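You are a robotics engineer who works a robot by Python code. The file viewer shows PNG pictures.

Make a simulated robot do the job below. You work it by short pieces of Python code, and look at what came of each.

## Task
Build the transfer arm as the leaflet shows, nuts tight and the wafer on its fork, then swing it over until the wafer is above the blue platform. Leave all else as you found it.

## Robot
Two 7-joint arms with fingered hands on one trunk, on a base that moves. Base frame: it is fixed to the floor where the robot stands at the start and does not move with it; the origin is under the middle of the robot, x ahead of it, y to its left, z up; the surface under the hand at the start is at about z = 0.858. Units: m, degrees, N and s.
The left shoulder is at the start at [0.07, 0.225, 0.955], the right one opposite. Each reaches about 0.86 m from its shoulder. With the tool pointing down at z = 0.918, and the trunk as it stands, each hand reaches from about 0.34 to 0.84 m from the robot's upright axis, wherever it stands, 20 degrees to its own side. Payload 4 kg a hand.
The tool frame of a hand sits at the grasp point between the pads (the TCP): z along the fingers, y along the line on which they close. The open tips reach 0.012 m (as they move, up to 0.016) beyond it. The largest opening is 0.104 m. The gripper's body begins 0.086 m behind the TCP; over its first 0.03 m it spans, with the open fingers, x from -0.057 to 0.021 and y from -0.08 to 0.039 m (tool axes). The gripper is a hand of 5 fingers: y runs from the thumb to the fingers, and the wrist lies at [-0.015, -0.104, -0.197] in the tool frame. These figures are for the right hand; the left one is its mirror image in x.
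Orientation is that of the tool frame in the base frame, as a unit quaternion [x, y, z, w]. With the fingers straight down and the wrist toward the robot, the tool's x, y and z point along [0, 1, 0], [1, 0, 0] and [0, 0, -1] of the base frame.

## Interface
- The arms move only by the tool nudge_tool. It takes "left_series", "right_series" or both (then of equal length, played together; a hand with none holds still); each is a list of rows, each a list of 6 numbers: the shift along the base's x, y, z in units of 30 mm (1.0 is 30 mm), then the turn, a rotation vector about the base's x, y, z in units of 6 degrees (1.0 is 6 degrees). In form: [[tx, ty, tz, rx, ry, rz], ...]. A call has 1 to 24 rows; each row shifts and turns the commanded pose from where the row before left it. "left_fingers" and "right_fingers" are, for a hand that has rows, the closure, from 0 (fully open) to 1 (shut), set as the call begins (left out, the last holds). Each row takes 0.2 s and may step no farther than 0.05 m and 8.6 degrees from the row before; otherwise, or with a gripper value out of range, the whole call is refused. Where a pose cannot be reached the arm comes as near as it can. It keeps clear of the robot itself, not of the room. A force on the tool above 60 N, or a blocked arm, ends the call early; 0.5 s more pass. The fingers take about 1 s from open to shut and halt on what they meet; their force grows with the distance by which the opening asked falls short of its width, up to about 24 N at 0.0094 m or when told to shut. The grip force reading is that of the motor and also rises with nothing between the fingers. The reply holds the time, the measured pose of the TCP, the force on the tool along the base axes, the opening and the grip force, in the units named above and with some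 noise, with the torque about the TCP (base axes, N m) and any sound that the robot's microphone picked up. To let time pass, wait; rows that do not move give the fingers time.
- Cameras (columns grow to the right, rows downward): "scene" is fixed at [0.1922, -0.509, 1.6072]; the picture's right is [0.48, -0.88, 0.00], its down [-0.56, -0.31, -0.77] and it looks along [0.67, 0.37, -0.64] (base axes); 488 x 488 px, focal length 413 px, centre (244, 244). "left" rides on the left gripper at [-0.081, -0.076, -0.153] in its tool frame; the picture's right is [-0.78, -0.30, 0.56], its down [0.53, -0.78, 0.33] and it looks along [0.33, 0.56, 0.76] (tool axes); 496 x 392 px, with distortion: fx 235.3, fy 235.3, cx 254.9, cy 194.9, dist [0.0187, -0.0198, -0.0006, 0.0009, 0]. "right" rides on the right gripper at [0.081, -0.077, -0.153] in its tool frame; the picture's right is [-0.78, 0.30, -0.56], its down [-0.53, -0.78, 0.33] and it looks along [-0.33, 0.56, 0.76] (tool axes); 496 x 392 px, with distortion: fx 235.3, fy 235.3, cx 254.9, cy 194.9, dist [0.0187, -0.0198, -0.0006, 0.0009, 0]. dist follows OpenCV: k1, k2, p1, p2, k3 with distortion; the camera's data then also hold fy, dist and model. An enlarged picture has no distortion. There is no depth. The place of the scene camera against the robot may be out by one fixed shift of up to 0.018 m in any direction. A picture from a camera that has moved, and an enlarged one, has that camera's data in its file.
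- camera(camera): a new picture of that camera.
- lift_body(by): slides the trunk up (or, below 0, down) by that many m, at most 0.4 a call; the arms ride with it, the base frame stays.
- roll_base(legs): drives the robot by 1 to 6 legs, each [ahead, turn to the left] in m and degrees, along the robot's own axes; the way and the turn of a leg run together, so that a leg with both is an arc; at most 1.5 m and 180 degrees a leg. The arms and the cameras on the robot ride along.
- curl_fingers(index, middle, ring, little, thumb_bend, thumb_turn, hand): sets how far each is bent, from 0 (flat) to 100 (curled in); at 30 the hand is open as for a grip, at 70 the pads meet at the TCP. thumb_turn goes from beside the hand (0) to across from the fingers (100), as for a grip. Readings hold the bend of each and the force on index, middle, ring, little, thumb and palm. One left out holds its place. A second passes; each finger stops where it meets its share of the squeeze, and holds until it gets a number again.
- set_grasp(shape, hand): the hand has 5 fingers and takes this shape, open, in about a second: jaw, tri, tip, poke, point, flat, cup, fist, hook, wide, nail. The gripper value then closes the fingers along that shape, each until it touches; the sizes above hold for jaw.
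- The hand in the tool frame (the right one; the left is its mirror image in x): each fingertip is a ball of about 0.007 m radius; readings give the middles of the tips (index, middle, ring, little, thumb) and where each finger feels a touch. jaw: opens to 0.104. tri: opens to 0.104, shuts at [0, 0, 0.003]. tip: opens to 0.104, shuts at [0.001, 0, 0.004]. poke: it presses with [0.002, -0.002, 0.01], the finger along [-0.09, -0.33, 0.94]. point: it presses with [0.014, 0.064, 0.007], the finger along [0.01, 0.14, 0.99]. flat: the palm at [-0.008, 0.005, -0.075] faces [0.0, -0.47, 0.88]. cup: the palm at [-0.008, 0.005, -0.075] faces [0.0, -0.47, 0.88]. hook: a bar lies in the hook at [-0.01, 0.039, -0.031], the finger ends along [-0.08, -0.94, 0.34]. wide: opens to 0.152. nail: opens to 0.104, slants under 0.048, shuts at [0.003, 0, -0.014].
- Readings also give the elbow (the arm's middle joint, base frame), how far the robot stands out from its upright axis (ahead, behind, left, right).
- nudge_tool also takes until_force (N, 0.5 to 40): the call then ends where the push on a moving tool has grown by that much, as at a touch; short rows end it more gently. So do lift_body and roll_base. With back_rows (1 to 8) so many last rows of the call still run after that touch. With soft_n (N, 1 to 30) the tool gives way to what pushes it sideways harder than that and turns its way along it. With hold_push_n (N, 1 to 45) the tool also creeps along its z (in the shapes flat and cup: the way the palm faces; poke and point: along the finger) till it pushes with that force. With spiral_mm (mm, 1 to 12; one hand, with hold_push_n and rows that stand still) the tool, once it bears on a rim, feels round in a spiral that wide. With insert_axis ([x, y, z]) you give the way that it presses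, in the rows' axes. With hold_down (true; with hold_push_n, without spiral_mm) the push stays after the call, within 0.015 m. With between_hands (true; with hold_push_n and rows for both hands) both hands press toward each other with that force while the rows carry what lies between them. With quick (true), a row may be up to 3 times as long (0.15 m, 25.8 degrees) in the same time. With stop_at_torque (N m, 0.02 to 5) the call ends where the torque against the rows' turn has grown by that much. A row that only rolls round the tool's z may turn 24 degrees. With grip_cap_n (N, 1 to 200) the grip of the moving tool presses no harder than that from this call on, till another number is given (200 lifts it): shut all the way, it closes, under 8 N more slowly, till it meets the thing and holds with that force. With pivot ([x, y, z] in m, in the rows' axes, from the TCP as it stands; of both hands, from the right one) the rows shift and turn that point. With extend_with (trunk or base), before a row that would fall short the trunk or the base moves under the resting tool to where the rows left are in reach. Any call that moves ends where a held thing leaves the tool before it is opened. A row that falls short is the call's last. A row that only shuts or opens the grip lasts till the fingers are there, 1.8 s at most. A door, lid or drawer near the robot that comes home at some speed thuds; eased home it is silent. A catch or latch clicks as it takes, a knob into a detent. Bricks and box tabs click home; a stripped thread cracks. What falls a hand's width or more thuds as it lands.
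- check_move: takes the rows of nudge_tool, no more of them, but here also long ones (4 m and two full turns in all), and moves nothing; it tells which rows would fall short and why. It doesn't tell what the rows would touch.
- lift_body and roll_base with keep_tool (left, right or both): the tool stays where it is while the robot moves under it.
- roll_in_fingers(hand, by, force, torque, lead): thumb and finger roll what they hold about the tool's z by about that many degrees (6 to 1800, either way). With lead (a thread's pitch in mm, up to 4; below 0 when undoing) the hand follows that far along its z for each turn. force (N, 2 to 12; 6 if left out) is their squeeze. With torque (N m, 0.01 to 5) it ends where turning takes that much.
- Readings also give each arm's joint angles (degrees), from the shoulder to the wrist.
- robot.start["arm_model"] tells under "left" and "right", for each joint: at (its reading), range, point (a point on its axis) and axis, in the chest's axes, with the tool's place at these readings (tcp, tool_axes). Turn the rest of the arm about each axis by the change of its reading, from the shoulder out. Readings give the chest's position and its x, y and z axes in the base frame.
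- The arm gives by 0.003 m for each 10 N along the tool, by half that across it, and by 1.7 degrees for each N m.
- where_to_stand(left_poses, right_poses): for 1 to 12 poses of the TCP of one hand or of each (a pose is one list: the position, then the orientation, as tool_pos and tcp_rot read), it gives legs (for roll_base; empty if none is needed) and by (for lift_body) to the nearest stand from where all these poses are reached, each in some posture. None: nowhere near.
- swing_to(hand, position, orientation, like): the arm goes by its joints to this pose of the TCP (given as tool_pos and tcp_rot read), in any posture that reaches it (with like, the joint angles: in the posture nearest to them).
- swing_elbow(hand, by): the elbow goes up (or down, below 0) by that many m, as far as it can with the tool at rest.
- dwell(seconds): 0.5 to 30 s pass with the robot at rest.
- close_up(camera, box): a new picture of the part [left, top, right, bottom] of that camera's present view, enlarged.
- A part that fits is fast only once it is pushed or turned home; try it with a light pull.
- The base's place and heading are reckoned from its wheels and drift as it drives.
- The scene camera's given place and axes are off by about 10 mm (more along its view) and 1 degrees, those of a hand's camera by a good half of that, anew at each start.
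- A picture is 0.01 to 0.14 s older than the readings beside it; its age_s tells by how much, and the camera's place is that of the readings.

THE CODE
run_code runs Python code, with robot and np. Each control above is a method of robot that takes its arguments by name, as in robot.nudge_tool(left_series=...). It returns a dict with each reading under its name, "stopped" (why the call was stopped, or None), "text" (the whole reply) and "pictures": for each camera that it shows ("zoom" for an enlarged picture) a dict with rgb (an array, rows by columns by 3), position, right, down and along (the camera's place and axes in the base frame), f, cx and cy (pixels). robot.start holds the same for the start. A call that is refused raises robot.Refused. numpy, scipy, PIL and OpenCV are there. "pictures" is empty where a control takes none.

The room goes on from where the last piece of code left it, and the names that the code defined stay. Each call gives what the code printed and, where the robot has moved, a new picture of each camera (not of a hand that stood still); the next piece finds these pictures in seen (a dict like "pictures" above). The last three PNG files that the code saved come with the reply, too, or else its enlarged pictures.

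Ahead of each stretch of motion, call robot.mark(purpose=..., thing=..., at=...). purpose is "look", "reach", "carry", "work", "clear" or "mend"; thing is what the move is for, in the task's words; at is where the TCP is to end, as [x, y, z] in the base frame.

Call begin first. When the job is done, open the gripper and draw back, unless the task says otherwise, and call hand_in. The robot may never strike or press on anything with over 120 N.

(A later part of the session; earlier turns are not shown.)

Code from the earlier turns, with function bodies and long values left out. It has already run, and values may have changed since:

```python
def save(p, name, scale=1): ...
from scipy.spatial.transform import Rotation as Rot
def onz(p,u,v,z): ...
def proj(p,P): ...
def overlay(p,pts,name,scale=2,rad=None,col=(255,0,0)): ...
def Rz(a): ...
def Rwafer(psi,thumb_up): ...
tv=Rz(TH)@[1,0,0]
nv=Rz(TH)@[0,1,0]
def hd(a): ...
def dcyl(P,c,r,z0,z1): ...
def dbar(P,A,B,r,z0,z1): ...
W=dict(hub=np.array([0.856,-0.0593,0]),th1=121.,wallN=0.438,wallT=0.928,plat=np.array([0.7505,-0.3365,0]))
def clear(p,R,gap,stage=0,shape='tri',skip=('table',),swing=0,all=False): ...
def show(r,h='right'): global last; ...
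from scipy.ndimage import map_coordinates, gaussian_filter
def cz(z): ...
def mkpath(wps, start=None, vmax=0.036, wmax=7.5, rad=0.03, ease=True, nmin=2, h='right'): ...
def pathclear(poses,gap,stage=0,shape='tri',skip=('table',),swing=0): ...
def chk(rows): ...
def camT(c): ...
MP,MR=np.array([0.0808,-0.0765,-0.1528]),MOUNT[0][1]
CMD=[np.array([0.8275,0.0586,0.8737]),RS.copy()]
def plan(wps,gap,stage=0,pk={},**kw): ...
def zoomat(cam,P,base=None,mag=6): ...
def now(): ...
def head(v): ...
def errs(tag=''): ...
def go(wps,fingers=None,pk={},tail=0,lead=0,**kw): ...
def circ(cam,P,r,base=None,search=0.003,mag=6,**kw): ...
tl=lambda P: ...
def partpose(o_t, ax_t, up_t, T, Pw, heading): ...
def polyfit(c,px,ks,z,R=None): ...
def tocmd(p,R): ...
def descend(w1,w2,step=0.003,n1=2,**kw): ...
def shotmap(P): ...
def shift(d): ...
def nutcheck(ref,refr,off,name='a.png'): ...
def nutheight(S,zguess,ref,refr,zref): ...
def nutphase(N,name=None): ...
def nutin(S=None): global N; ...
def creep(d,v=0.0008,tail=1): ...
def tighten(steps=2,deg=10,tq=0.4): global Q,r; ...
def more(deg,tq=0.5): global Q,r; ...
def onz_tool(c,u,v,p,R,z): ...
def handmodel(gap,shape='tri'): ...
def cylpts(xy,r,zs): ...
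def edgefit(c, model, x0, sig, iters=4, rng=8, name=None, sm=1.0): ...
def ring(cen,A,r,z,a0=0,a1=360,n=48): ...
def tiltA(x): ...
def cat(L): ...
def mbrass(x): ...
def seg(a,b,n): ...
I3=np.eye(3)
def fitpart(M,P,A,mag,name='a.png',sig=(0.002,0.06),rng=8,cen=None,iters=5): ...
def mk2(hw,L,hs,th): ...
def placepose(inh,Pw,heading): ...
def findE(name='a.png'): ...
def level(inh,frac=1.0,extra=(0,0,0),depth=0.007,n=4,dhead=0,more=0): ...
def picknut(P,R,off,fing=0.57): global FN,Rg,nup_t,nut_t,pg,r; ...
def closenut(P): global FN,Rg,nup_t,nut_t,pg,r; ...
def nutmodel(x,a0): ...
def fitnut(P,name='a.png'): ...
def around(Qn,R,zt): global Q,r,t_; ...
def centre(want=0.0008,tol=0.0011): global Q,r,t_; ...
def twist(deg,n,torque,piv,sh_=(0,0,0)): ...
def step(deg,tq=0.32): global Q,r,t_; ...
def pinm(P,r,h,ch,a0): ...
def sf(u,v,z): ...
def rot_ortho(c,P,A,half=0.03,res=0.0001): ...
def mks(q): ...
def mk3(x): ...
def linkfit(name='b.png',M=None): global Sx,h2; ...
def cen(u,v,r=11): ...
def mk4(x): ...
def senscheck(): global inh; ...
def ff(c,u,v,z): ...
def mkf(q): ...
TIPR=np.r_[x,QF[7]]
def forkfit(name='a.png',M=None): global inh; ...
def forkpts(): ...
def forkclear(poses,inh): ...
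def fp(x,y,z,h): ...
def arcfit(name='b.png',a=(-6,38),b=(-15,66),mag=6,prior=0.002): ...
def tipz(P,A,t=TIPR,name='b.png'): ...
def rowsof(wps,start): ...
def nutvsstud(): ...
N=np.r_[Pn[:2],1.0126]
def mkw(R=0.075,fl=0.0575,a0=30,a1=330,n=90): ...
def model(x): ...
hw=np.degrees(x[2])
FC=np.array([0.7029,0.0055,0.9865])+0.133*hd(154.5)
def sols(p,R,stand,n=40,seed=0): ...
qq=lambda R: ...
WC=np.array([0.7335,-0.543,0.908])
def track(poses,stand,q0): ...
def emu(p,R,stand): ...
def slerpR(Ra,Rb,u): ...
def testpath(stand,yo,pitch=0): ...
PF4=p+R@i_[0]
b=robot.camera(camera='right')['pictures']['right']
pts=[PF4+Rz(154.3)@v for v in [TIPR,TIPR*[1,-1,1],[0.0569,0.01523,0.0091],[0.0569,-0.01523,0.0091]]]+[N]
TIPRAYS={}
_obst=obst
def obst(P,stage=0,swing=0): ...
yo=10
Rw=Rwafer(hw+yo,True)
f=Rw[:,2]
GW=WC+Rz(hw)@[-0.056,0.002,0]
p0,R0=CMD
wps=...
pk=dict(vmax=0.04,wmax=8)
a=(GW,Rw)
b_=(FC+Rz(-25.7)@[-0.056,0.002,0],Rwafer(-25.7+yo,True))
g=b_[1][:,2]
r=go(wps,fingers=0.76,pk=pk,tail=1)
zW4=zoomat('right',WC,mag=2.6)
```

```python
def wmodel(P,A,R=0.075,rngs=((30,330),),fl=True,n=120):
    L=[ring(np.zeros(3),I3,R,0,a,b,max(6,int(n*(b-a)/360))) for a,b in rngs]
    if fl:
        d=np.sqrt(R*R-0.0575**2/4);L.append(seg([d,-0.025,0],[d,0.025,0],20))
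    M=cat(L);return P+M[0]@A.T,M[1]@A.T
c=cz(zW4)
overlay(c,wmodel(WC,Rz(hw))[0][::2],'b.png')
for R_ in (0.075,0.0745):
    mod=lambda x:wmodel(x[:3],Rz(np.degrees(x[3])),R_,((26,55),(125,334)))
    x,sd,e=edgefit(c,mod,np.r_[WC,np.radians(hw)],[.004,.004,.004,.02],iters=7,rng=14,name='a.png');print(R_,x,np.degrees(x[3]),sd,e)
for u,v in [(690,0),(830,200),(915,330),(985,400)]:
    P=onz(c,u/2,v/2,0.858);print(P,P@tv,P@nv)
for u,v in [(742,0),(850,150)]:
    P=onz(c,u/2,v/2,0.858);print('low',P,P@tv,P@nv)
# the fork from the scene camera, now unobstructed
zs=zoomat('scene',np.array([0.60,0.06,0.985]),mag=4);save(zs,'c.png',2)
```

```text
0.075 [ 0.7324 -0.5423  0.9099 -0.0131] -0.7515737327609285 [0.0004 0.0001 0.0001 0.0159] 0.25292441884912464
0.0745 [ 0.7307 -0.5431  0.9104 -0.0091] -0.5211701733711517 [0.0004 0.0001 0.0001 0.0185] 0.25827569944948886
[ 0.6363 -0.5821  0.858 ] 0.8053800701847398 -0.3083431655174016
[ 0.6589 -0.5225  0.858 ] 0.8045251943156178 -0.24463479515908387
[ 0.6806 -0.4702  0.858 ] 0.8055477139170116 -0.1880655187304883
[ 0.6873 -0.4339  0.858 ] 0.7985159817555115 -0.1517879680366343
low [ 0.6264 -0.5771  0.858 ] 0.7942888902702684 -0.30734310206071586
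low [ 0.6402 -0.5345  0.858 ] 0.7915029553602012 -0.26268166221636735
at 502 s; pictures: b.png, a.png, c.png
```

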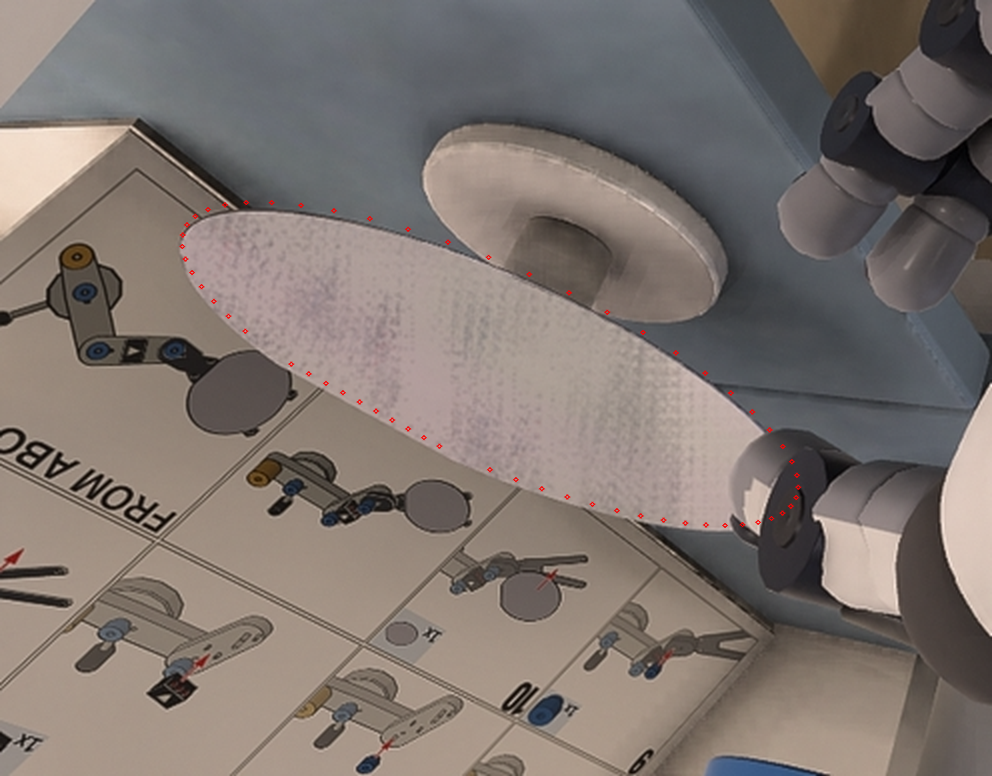

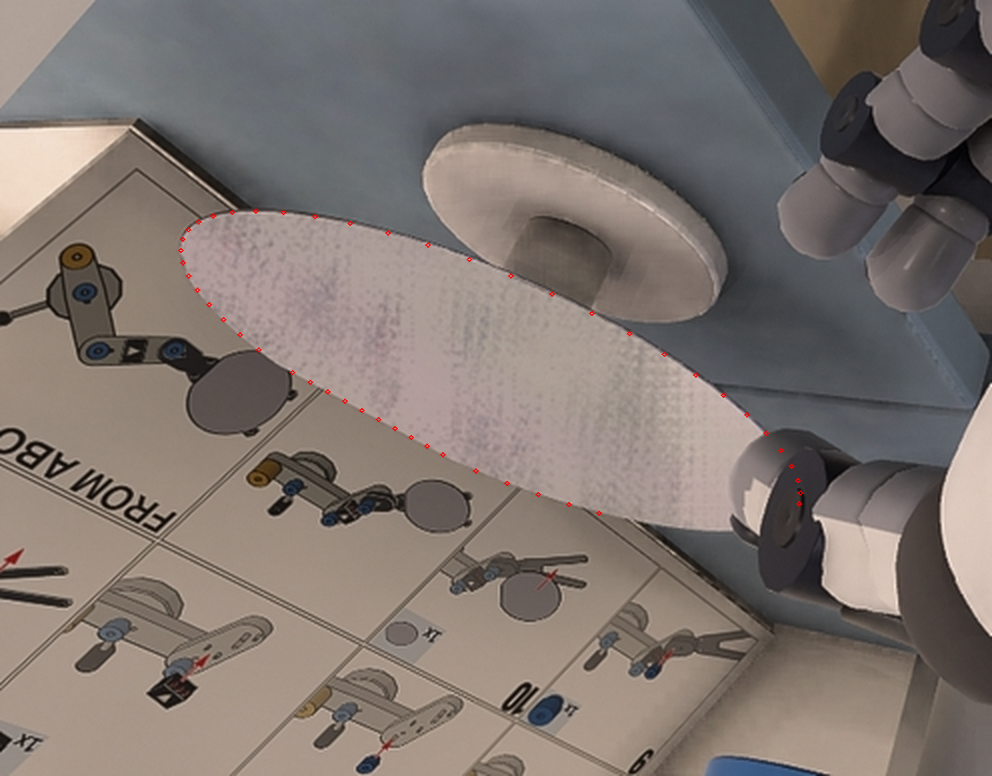

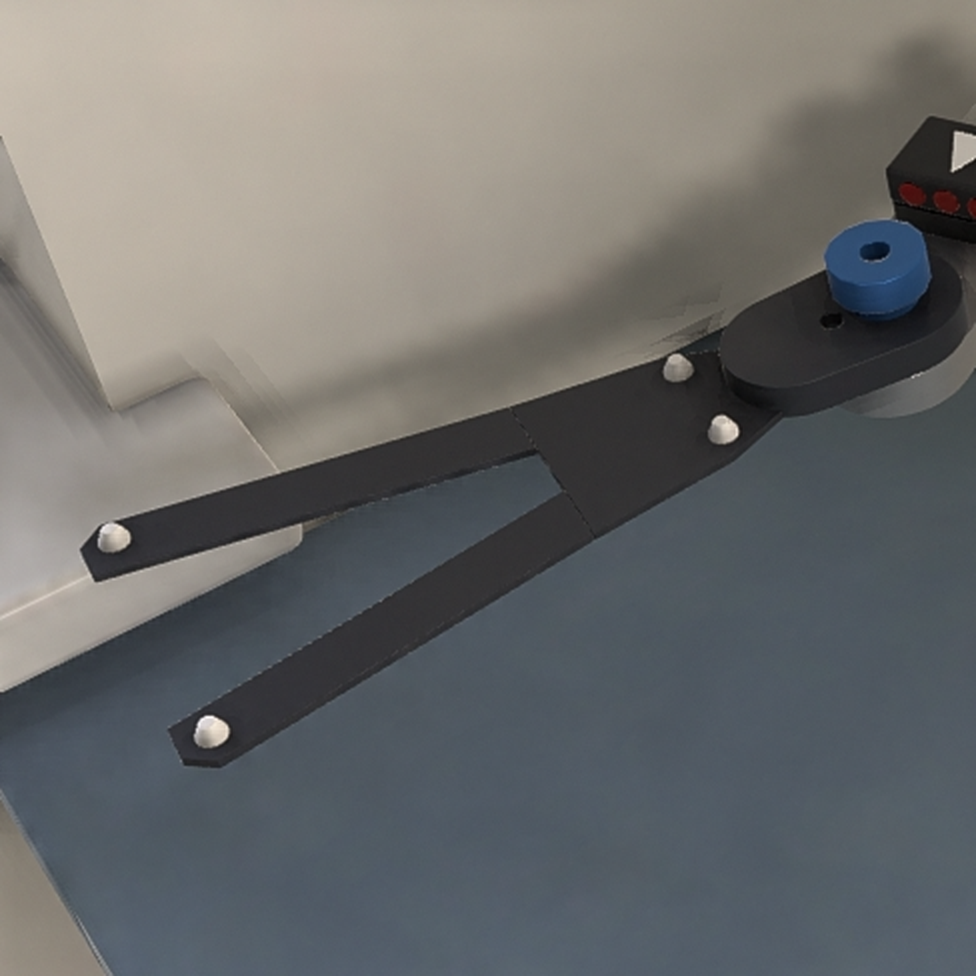

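```python
WC=np.array([0.7324,-0.5423,0.9099]);hw=-1.0
def Rw_(h,pitchdown=0,roll=0): return Rwafer(h,True)@Rot.from_euler('x',-pitchdown,degrees=True).as_matrix()@Rot.from_euler('z',roll,degrees=True).as_matrix()
Rw=Rw_(hw+yo,2);f=Rw[:,2];print(f)
GW=WC+Rz(hw)@[-0.058,0.002,-0.0003]
print(clear(GW,Rw,0.024,7,skip=(),all=True))
wps=[(GW-0.04*hd(hw+yo)+[0,0,0.0005],Rw),(GW,Rw)]
a=(GW,Rw);g=b_[1][:,2]
print(chk(rowsof(wps+[(a[0]+[0,0,0.05],a[1]),(a[0]+[-0.08,0.05,0.14],a[1]),(b_[0]+[0,0,0.06],b_[1]),b_,(b_[0]-0.06*g,b_[1])],tuple(CMD))))
r=go(wps,pk=dict(vmax=0.012),until_force=3,tail=1)
zW5=zoomat('right',WC+[-0.02,0,0],mag=2.0);save(zW5,'a.png',2)
zs=zoomat('scene',GW+[0.02,0,0],mag=4);save(zs,'b.png',2)
```

```text
[ 0.9871  0.1563 -0.0349]
{'table': 0.003}
right hand would fall short: row 5, 6, 7 (row 5: joint 3, 5 at its end (1 is at the shoulder); short by 0.469 m and 21.0 degrees; another posture of the arm reaches the last pose; with extend_with the robot looks for a place from which the rows are in reach)
right fingertips at the last pose, as now bent (base frame): [[0.478, 0.097, 0.966], [0.483, 0.114, 0.965], [0.43, 0.145, 0.992], [0.427, 0.158, 0.993], [0.479, 0.106, 1.006]]
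t 505.8 stopped None
  tool_pos [0.6761, -0.5379, 0.9065];  tcp_rot [0.546, -0.467, 0.45, -0.53];  contact_force [-0.1, -0.7, 0.4];  moment [0.01, 0.01, 0.01];  finger_gap 0.0232;  grasp_force 0.1;  finger forces [0.1, 0.0, 0.0, 0.0, 0.0, 0.0];  joint angles [64.2, 73.1, -121.9, 63.0, -113.6, -18.8, 36.4];  elbow [0.2936, -0.5058, 1.2595];
  > right joints allow a turn about the tool's z of: [50.0, 0.0]
  now [ 0.677  -0.538   0.9075] now-cmd mm [ 2.5  1.3 -2.1] deg [ 0.22 -0.14  0.08]
at 506 s; pictures: scene, right, a.png, b.png
```

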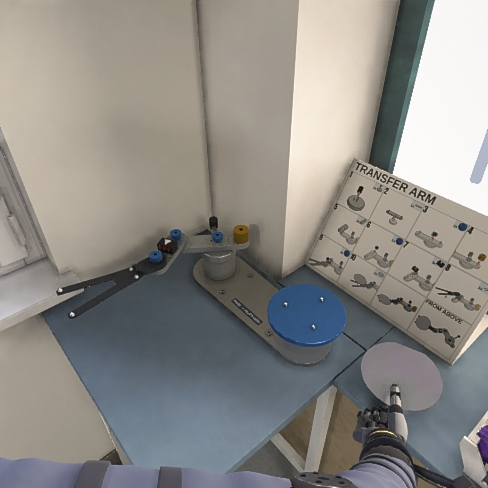

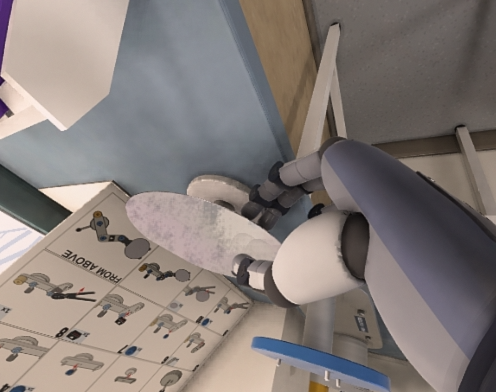

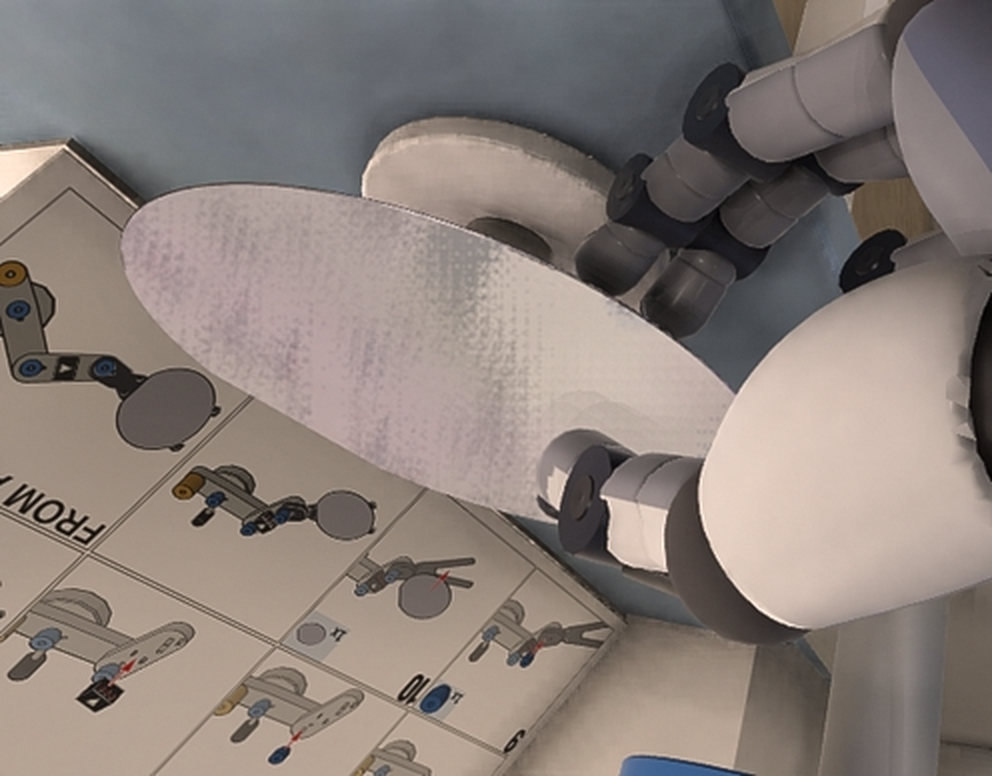

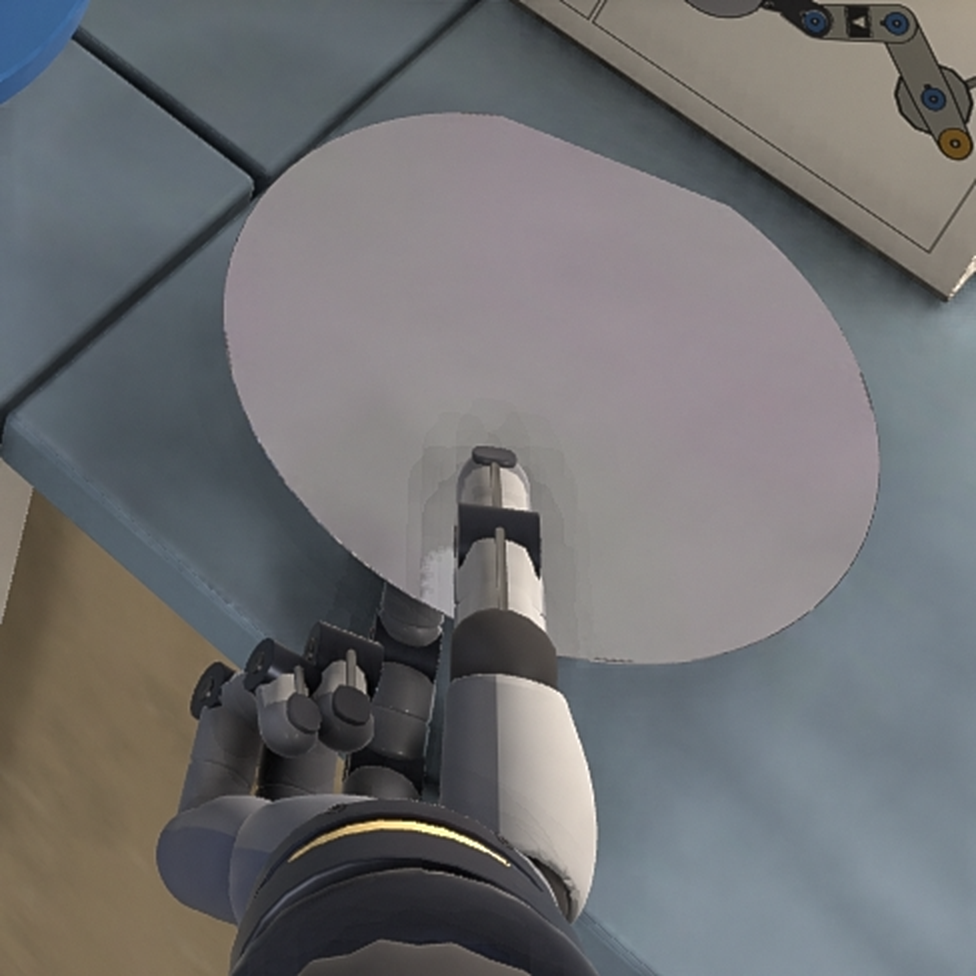

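```python
pn,Rn=now()
def Rh(h,pd=0): return Rw_(h,pd)
hovP=b_[0]+[0,0,0.045];hovR=b_[1]
good=[]
import itertools
for x1,z1,h1,xm,zm,hm in itertools.product([0.56,0.64],[1.02,1.10],[-10,9,25],[0.50,0.60],[1.05,1.15],[-20,5,30]):
    wps=[(pn+[0,0,0.045],Rn),(np.array([x1,-0.50,z1]),Rh(h1)),(np.array([xm,-0.2,zm]),Rh(hm)),(hovP+[0,-0.02,0.01],hovR),b_,(b_[0]-0.06*hovR[:,2],hovR)]
    t=chk(rowsof(wps,(pn,Rn))).split('right fingertips')[0]
    if t.startswith('every'): good.append((x1,z1,h1,xm,zm,hm))
print(len(good),good)
```

```text
55 [(0.56, 1.02, -10, 0.5, 1.05, -20), (0.56, 1.02, -10, 0.5, 1.05, 30), (0.56, 1.02, -10, 0.6, 1.05, -20), (0.56, 1.02, -10, 0.6, 1.05, 5), (0.56, 1.02, -10, 0.6, 1.05, 30), (0.56, 1.02, -10, 0.6, 1.15, -20), (0.56, 1.02, -10, 0.6, 1.15, 5), (0.56, 1.02, -10, 0.6, 1.15, 30), (0.56, 1.02, 9, 0.5, 1.05, -20), (0.56, 1.02, 9, 0.5, 1.05, 30), (0.56, 1.02, 9, 0.6, 1.05, -20), (0.56, 1.02, 9, 0.6, 1.05, 5), (0.56, 1.02, 9, 0.6, 1.05, 30), (0.56, 1.02, 9, 0.6, 1.15, -20), (0.56, 1.02, 9, 0.6, 1.15, 5), (0.56, 1.02, 25, 0.5, 1.05, -20), (0.56, 1.02, 25, 0.5, 1.05, 30), (0.56, 1.02, 25, 0.6, 1.05, -20), (0.56, 1.02, 25, 0.6, 1.05, 5), (0.56, 1.02, 25, 0.6, 1.05, 30), (0.56, 1.02, 25, 0.6, 1.15, -20), (0.56, 1.02, 25, 0.6, 1.15, 5), (0.56, 1.02, 25, 0.6, 1.15, 30), (0.56, 1.1, -10, 0.6, 1.15, -20), (0.56, 1.1, -10, 0.6, 1.15, 5), (0.56, 1.1, 9, 0.6, 1.15, -20), (0.56, 1.1, 9, 0.6, 1.15, 5), (0.56, 1.1, 9, 0.6, 1.15, 30), (0.56, 1.1, 25, 0.6, 1.15, -20), (0.56, 1.1, 25, 0.6, 1.15, 5), (0.56, 1.1, 25, 0.6, 1.15, 30), (0.64, 1.02, -10, 0.5, 1.05, -20), (0.64, 1.02, -10, 0.5, 1.05, 30), (0.64, 1.02, -10, 0.6, 1.05, -20), (0.64, 1.02, -10, 0.6, 1.05, 5), (0.64, 1.02, -10, 0.6, 1.05, 30), (0.64, 1.02, -10, 0.6, 1.15, -20), (0.64, 1.02, -10, 0.6, 1.15, 5),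 (0.64, 1.02, -10, 0.6, 1.15, 30), (0.64, 1.02, 9, 0.5, 1.05, -20), (0.64, 1.02, 9, 0.5, 1.05, 30), (0.64, 1.02, 9, 0.6, 1.05, -20), (0.64, 1.02, 9, 0.6, 1.05, 5), (0.64, 1.02, 9, 0.6, 1.05, 30), (0.64, 1.02, 9, 0.6, 1.15, -20), (0.64, 1.02, 9, 0.6, 1.15, 5), (0.64, 1.02, 9, 0.6, 1.15, 30), (0.64, 1.1, -10, 0.5, 1.05, -20), (0.64, 1.1, -10, 0.5, 1.05, 30), (0.64, 1.1, -10, 0.6, 1.05, -20), (0.64, 1.1, -10, 0.6, 1.05, 5), (0.64, 1.1, -10, 0.6, 1.05, 30), (0.64, 1.1, -10, 0.6, 1.15, -20), (0.64, 1.1, -10, 0.6, 1.15, 5), (0.64, 1.1, -10, 0.6, 1.15, 30)]
at 506 s; pictures: scene
```

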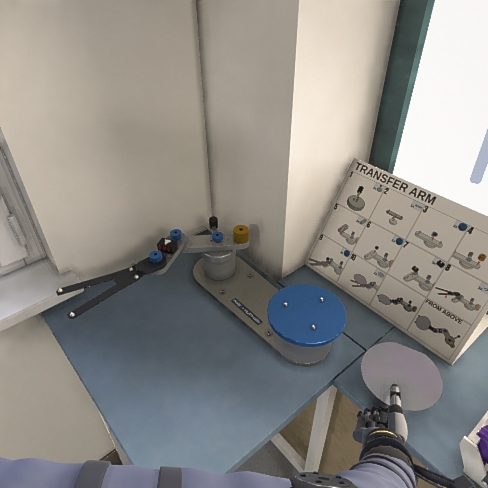

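```python
def wfit(P,A,rngs=((26,38),(150,334)),name='a.png',sig=(0.002,0.03,0.03),mag=2.0,rng=10,fl=True):
    p,R=now();z=zoomat('right',P-0.02*R[:,2],mag=mag);c=cz(z)
    B=lambda x:Rot.from_rotvec(x[3:]).as_matrix()@A
    x,sd,e=edgefit(c,lambda x:wmodel(P+x[:3],B(x),0.075,rngs,fl),np.zeros(6),[sig[0]]*3+[sig[1],sig[1],sig[2]],iters=7,rng=rng,name=name)
    cp,cR=camT(z);Rt=cR@MR.T;pt=cp-Rt@MP;P2=P+x[:3];A2=B(x)
    ih=(Rt.T@(P2-pt),Rt.T@A2)
    print('wafer',P2,'h %.1f'%head(A2[:,0]),'up',np.degrees(A2[:2,2]).round(2),'sd',(sd[:3]*1000).round(2),np.degrees(sd[3:]).round(2),'err %.2f'%e,'| plane at TCP: tool y %.4f'%((ih[0]@ih[1][:,2])/ih[1][1,2]))
    return ih
inW=wfit(WC,Rz(hw),sig=(0.002,0.003,0.01));print(inW)
```

```text
wafer [ 0.7342 -0.5406  0.9078] h -1.0 up [-0.16  0.07] sd [0.81 0.14 0.38] [0.08 0.12 0.51] err 0.21 | plane at TCP: tool y -0.0001
(array([ 0.0116, -0.0021,  0.0561]), array([[ 0.1744, -0.9847, -0.0051],
       [-0.0348, -0.001 , -0.9994],
       [ 0.9841,  0.1744, -0.0345]]))
at 506 s; pictures: a.png
```

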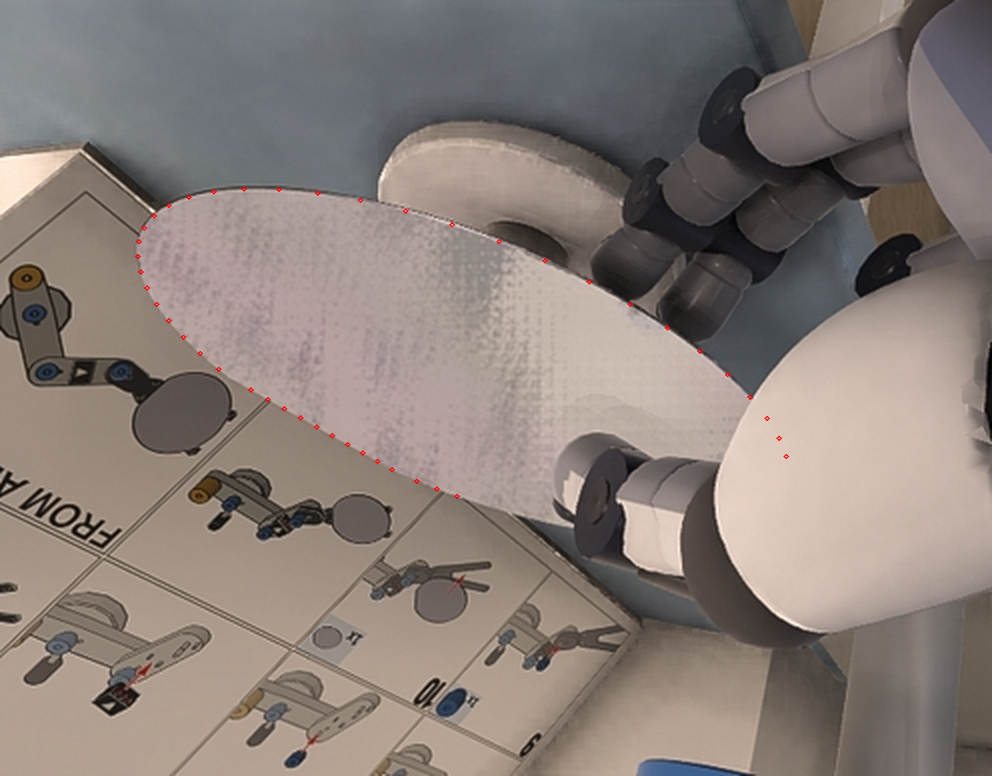

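```python
r=robot.nudge_tool(right_series=[[0]*6]*2,right_fingers=1.0,grip_cap_n=7.5);show(r);print(r['right_fingertips'],r['right_touch']);errs()
RN=((26,38),(160,334))
p,R=now();inW=wfit(p+R@inW[0],R@inW[1],RN,rng=14,sig=(0.002,0.04,0.02))
zs=zoomat('scene',GW+[0.03,0,0],mag=4);save(zs,'b.png',2)
```

```text
t 507.3 stopped None
  tool_pos [0.6762, -0.538, 0.9066];  tcp_rot [0.546, -0.467, 0.45, -0.53];  contact_force [0.4, -0.2, 0.2];  moment [0.02, -0.01, -0.01];  finger_gap 0.0003;  grasp_force 7.4;  finger forces [4.5, 2.7, 0.0, 0.0, 7.3, 0.0];  joint angles [64.1, 73.1, -121.8, 63.0, -113.6, -18.8, 36.3];  elbow [0.2936, -0.5058, 1.2595];
  > right joints allow a turn about the tool's z of: [50.0, 0.0]
[[0.0085, 0.0043, 0.0038], [-0.0094, 0.0062, 0.0028], [-0.025, -0.0074, -0.0584], [-0.0361, -0.0081, -0.0634], [0.0002, -0.0059, 0.0028]] [[0.0093, -0.0008, 0.0033], [-0.0095, 0.0006, 0.0035], None, None, [0.0, -0.0014, 0.0032]]
  now [ 0.6771 -0.5381  0.9076] now-cmd mm [ 2.7  1.2 -2. ] deg [ 0.23 -0.15  0.07]
wafer [ 0.7338 -0.5393  0.911 ] h -0.7 up [-4.33  6.11] sd [0.89 0.14 0.36] [0.09 0.14 0.76] err 0.24 | plane at TCP: tool y 0.0011
at 507 s; pictures: scene, right, a.png, b.png
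```

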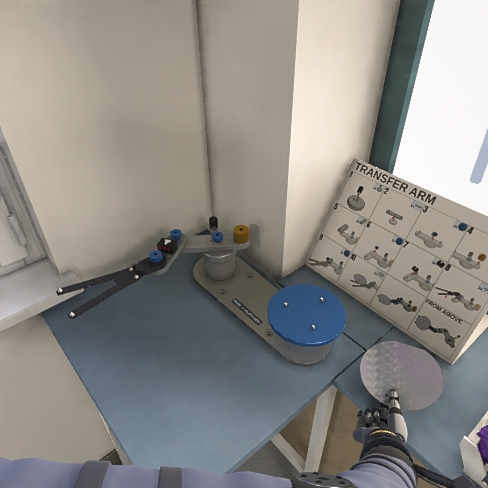

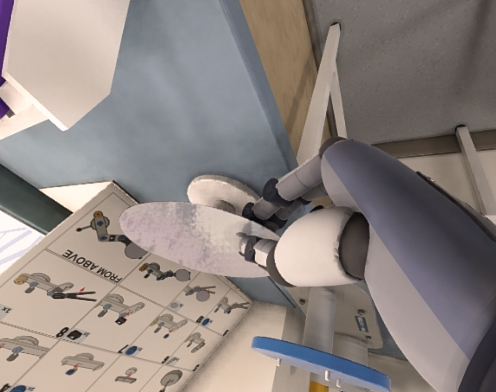

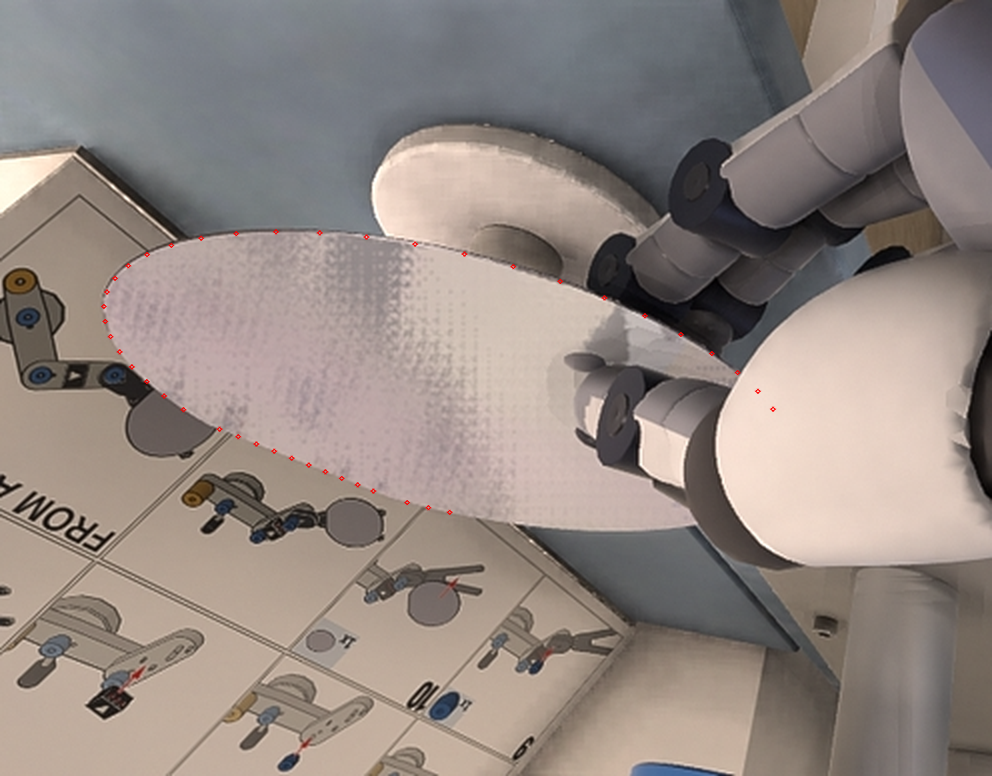

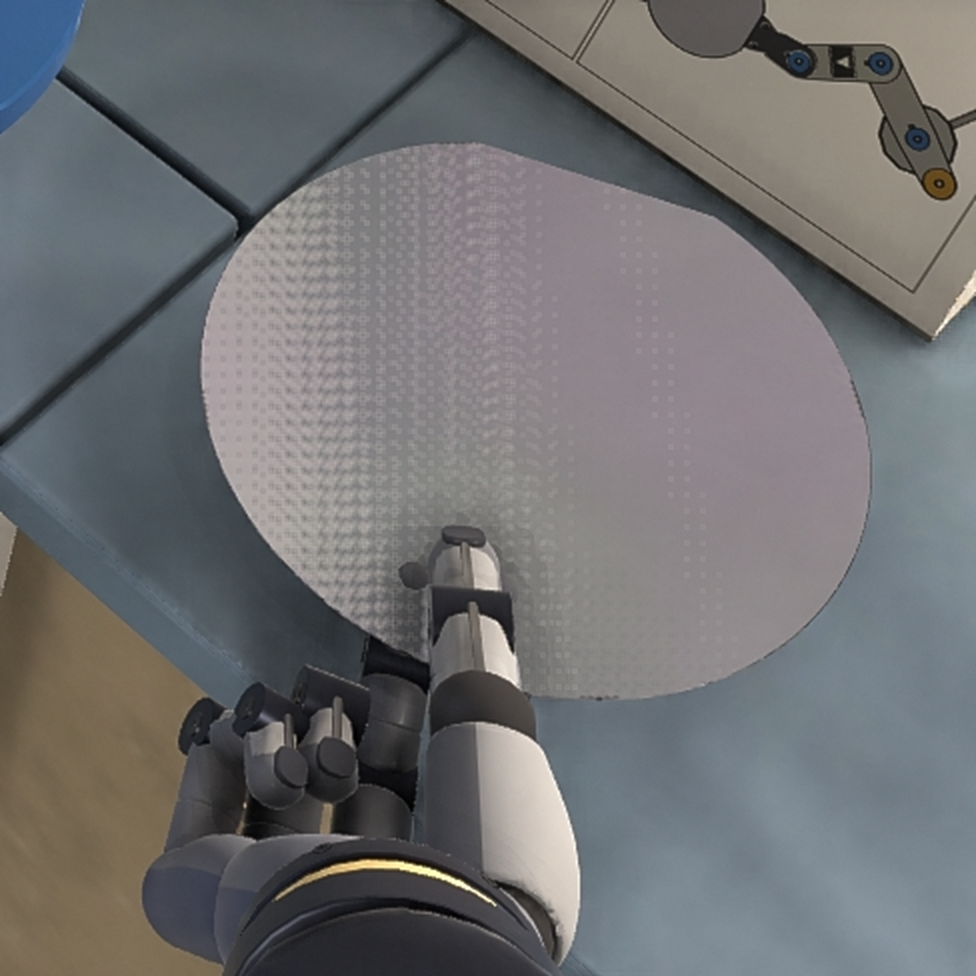

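```python
robot.mark(purpose='carry',thing='wafer',at=[0.533,0.09,0.987])
r=go([shift([0,0,0.028])],pk=dict(vmax=0.006),tail=1);print(r['right_fingertips'])
RN=((26,50),(165,334))
p,R=now();inW=wfit(p+R@inW[0],R@inW[1],RN,rng=18,sig=(0.002,0.06,0.02))
zs=zoomat('scene',p+[0.03,0,0],mag=4);save(zs,'b.png',2)
```

```text
t 508.9 stopped None
  tool_pos [0.6758, -0.5379, 0.9344];  tcp_rot [0.546, -0.467, 0.451, -0.53];  contact_force [0.0, -0.4, -0.1];  moment [-0.01, 0.01, -0.02];  finger_gap 0.0003;  grasp_force 7.4;  finger forces [4.6, 3.1, 0.0, 0.0, 7.4, 0.0];  joint angles [70.1, 77.3, -122.9, 68.4, -118.9, -14.8, 39.0];  elbow [0.2779, -0.5155, 1.2755];
  > right joints allow a turn about the tool's z of: [0.0, 0.0]
  now [ 0.6766 -0.5383  0.9352] now-cmd mm [ 2.2  1.  -2.4] deg [ 0.16 -0.15  0.11]
[[0.0085, 0.0043, 0.0038], [-0.0094, 0.0062, 0.0028], [-0.0255, -0.0043, -0.0658], [-0.0366, -0.0065, -0.0715], [-0.0012, -0.0064, 0.003]]
wafer [ 0.7214 -0.5414  0.9431] h -0.5 up [-0.04  4.33] sd [1.83 0.26 0.7 ] [0.17 0.26 1.16] err 0.39 | plane at TCP: tool y -0.0076
at 509 s; pictures: scene, right, a.png, b.png
```

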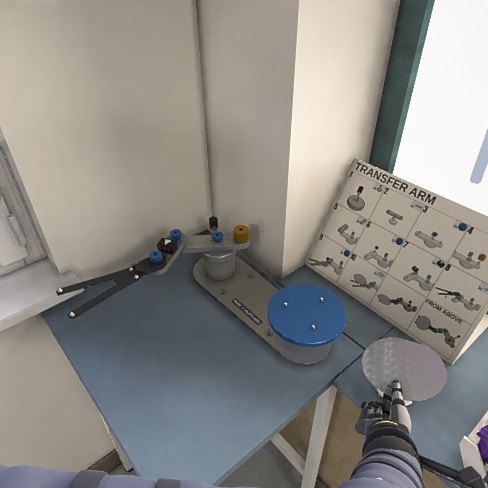

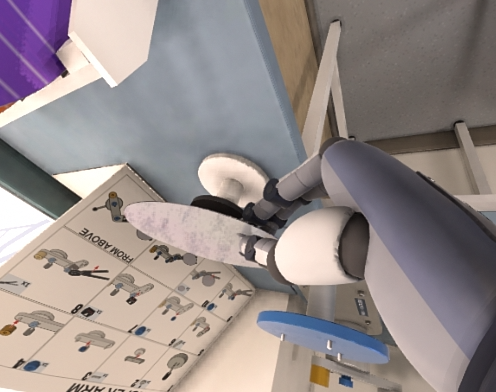

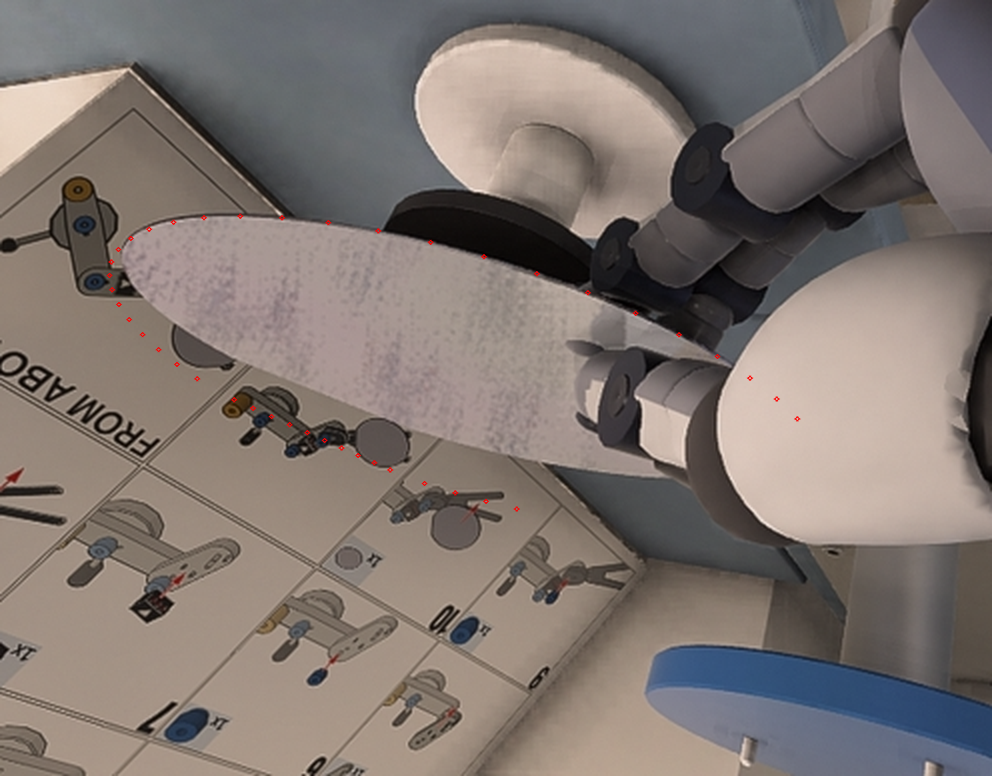

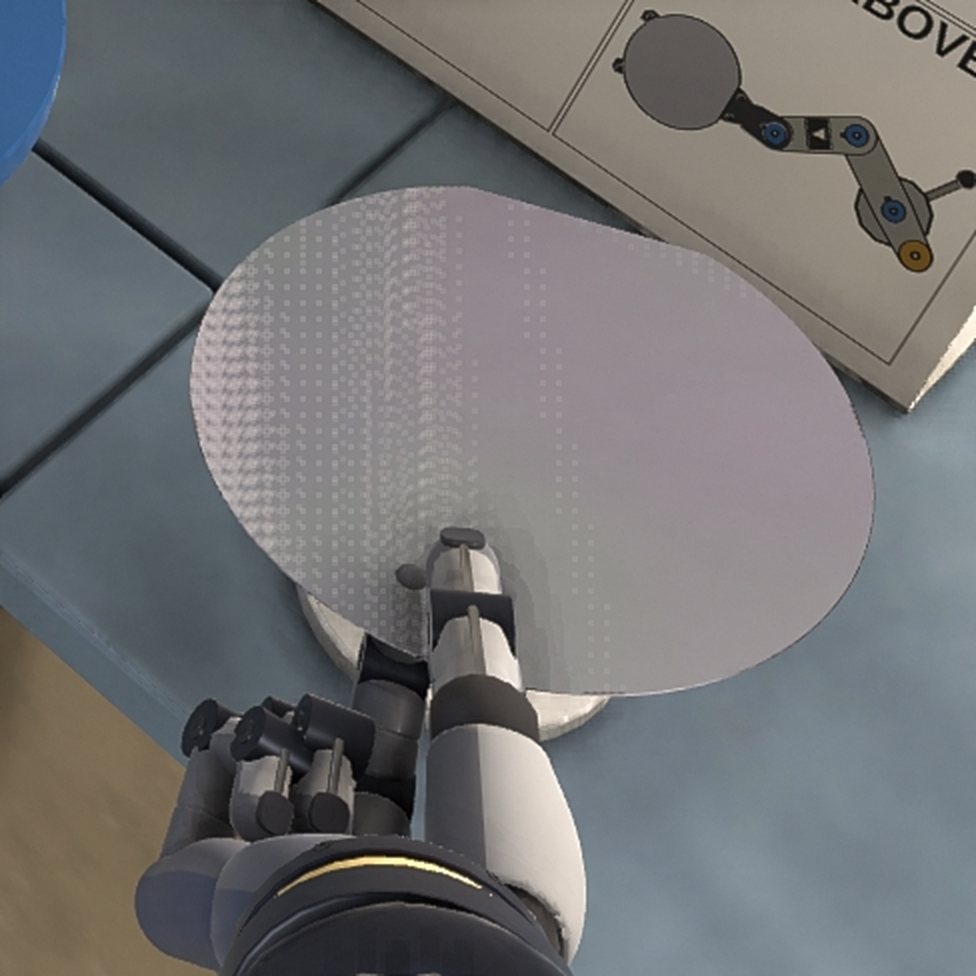

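```python
p,R=now()
pin_t=np.array([0,0.0008,0.003])
inW0=(np.array([0.0116,-0.0012,0.0561]),Rw.T@Rz(hw))
def wpose(x,p,R):
    # x: pitch-down, roll, yaw (rad, tool axes x,z,y), slip x, slip z, height
    Q=Rot.from_rotvec([-x[0],x[2],x[1]]).as_matrix()
    A=Q@inW0[1];P=pin_t+[0,x[5],0]+Q@(np.array([0.0116+x[3],0,0.0531+x[4]])-inW0[1][:,2]*(np.array([0.0116,0,0.0531])@inW0[1][:,2]))
    return p+R@P,R@A
def wfit2(x0,name='a.png',rngs=((26,60),(165,334)),starts=(-4,-2,0,2,4)):
    p,R=now();z=zoomat('right',p+R@[0.012,0,0.036],mag=2.0);c=cz(z);cp,cR=camT(z);Rt=cR@MR.T;pt=cp-Rt@MP;best=None
    for d in starts:
        x,sd,e=edgefit(c,lambda x:wmodel(*wpose(x,pt,Rt),0.075,rngs),np.array(x0)+[np.radians(d),0,0,0,0,0],[.05,.04,.015,.001,.001,.0007],iters=6,rng=10)
        uv=proj(c,wmodel(*wpose(x,pt,Rt),0.075,rngs)[0]);I=gaussian_filter(np.log(c['rgb'].astype(float).mean(-1)+25),1.0);G=np.hypot(*np.gradient(I))
        sc=np.sqrt(map_coordinates(G,[uv[:,1]-.5,uv[:,0]-.5],order=1)).mean()
        if best is None or sc>best[0]: best=(sc,x,sd,e)
    sc,x,sd,e=best;P,A=wpose(x,pt,Rt);overlay(c,wmodel(P,A,0.075,rngs)[0][::2],name)
    print('tilt deg',np.degrees(x[:3]).round(2),'slip mm',(x[3:]*1000).round(2),'err %.2f'%e,'| wafer',P,'h %.1f'%head(A[:,0]),'up',np.degrees(A[:2,2]).round(2))
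    return x,(Rt.T@(P-pt),Rt.T@A)
print(np.degrees(wpose([0.1,0,0,0,0,0],p,R)[1][:2,2]),np.degrees(wpose([0,0.1,0,0,0,0],p,R)[1][:2,2]))
xW,inW=wfit2([np.radians(5),np.radians(-6),0,0,0,0])
c=cz(zs);overlay(c,wmodel(p+R@inW[0],R@inW[1])[0][::2],'b.png')
```

```text
[5.499  0.7423] [ 0.7458 -5.8089]
tilt deg [ 4.15 -7.56 -0.11] slip mm [-0.83  0.23  0.09] err 0.22 | wafer [ 0.7338 -0.5399  0.9319] h -0.7 up [2.72 7.93]
at 509 s; pictures: a.png, b.png
```

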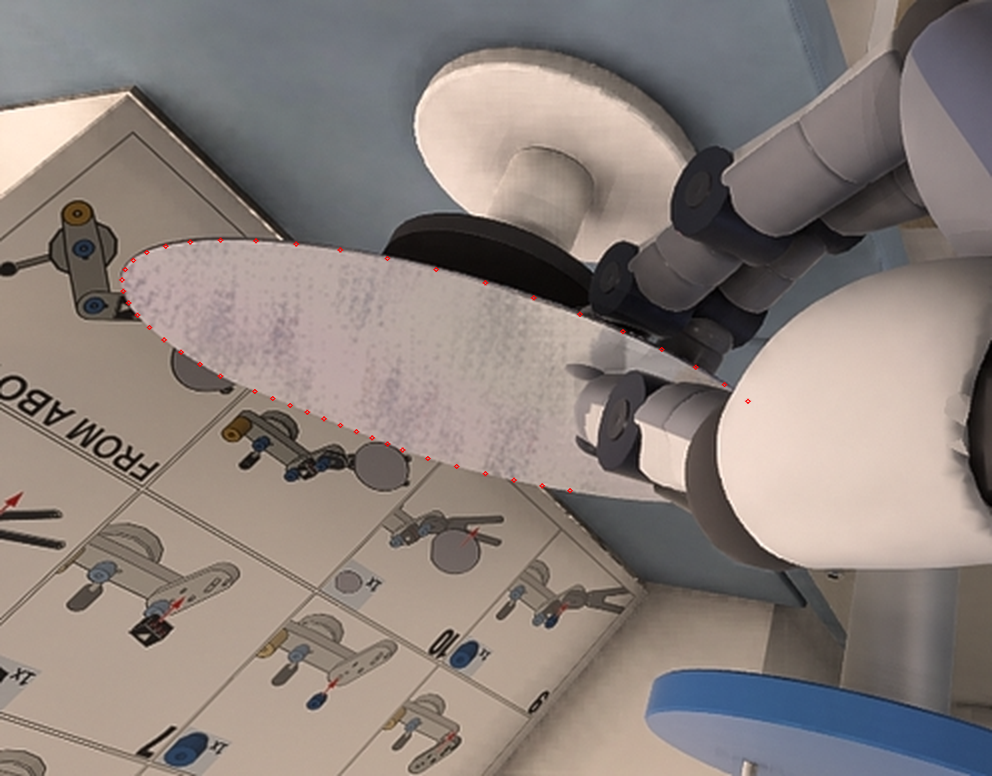

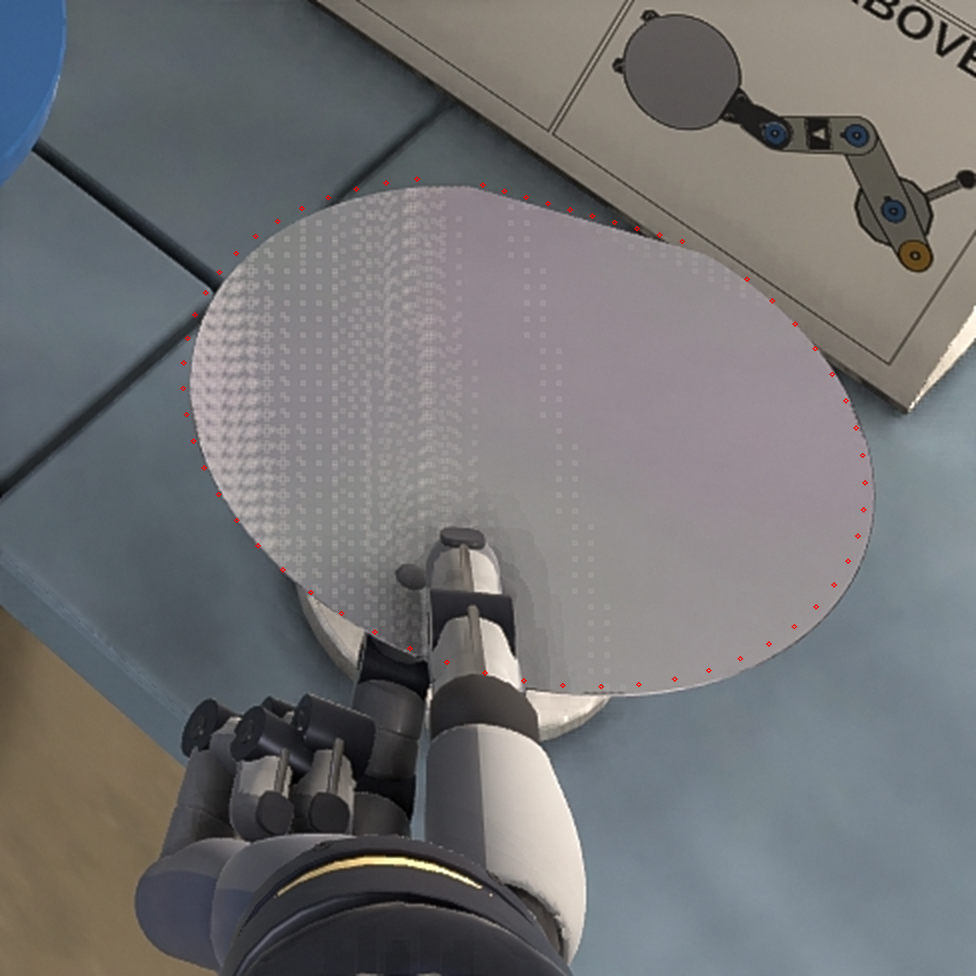

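```python
FCn=np.array([0.5866,0.0648,0.9855])
def wp(P,h): return placepose(inW,P,h)
off=np.array([-0.001,-0.0005,0.001])
place=wp(FCn,-25.6);print(place[0],place[1][:,2],place[1][:,0])
cand=None
for xm,zm,hm in [(0.655,1.05,-8),(0.66,1.04,-12),(0.67,1.05,-5),(0.66,1.06,-20)]:
    wps=[wp([0.725,-0.535,0.985],-1),wp([0.685,-0.46,1.03],-3),wp([xm,-0.2,zm],hm),wp(FCn+[0.003,-0.03,0.055],-24),wp(FCn+[0,0,0.04],-25.6)]
    pk=dict(vmax=0.036,wmax=4)
    rows,poses=mkpath(wps,tuple(CMD),**pk)
    t1=chk(rows[:24]).split('right fingertips')[0];t2=chk(rowsof(wps+[place,(place[0]-0.07*hd(-16),place[1])],tuple(CMD))).split('right fingertips')[0]
    wc=[min((float(d.min()),k) for k,d in obst(wmodel(p_+R_@inW[0],R_@inW[1],rngs=((0,359),))[0],7).items()) for p_,R_ in poses]
    print(len(rows),t1,t2,pathclear(poses,0.002,7,skip=()),min(wc))
    if cand is None and t1.startswith('every') and t2.startswith('every') and len(rows)<=24: cand=wps
print(cand is not None)
```

```text
[0.5352 0.0902 0.9863] [ 0.9607 -0.2752  0.0372] [-0.2683 -0.9543 -0.1315]
22 every row is in reach
 every row is in reach
 (-0.0009, 'fork', 18, 22) (0.03102341470754913, 'fork')
22 every row is in reach
 every row is in reach
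 (-0.0028, 'fork', 18, 22) (0.029449946107944457, 'nut3')
22 every row is in reach
 every row is in reach
 (-0.0011, 'fork', 18, 22) (0.030875029149273238, 'nut3')
22 every row is in reach
 every row is in reach
 (0.0005, 'fork', 18, 22) (0.03102341470754913, 'fork')
True
at 509 s; pictures: scene
```

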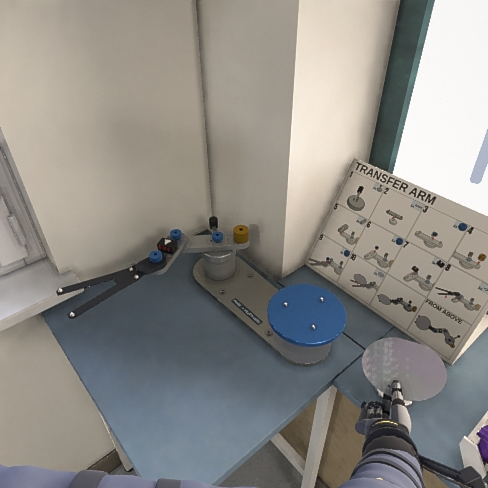

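```python
cand=None
for xm,zm,hm in [(0.655,1.06,-10),(0.66,1.05,-12),(0.67,1.05,-5),(0.66,1.07,-20)]:
    wps=[wp([0.725,-0.535,0.985],-1),wp([0.685,-0.46,1.03],-3),wp([xm,-0.2,zm],hm),wp(FCn+[0.012,-0.07,0.095],-23),wp(FCn+[0,0,0.09],-25.6),wp(FCn+[0,0,0.045],-25.6)]
    pk=dict(vmax=0.038,wmax=4,rad=0.025)
    rows,poses=mkpath(wps,tuple(CMD),**pk)
    t1=chk(rows[:24]).split('right fingertips')[0];t2=chk(rowsof(wps+[place,(place[0]-0.07*hd(-16),place[1])],tuple(CMD))).split('right fingertips')[0]
    wc=[min((float(d.min()),k) for k,d in obst(wmodel(p_+R_@inW[0],R_@inW[1],rngs=((0,359),))[0],7).items()) for p_,R_ in poses]
    pc=pathclear(poses,0.002,7,skip=());print(len(rows),t1,t2,pc,min(wc),[round(clear(a,b,0.002,7)[0],3) for a,b in poses[-7:]])
    if cand is None and t1.startswith('every') and t2.startswith('every') and len(rows)<=24 and pc[0]>0.012: cand=wps
if cand:
    r=go(cand,pk=pk);print(r['right_fingertips'])
    xW,inW=wfit2(xW)
    zl=zoomat('left',FCn+[0.01,0,0.02],mag=5);save(zl,'b.png',2)
    zs=zoomat('scene',FCn+[0.01,0,0.02],mag=4);save(zs,'c.png',2)
```

```text
22 every row is in reach
 every row is in reach
 (0.0098, 'fork', 21, 22) (0.0359506920672825, 'fork') [0.064, 0.048, 0.036, 0.036, 0.036, 0.018, 0.01]
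22 every row is in reach
 every row is in reach
 (0.0098, 'fork', 21, 22) (0.0359506920672825, 'fork') [0.06, 0.046, 0.036, 0.036, 0.036, 0.018, 0.01]
22 every row is in reach
 every row is in reach
 (0.0098, 'fork', 21, 22) (0.0359506920672825, 'fork') [0.062, 0.046, 0.036, 0.036, 0.036, 0.018, 0.01]
22 every row is in reach
 every row is in reach
 (0.0098, 'fork', 21, 22) (0.0359506920672825, 'fork') [0.063, 0.048, 0.036, 0.036, 0.036, 0.018, 0.01]
at 509 s; pictures: scene
```

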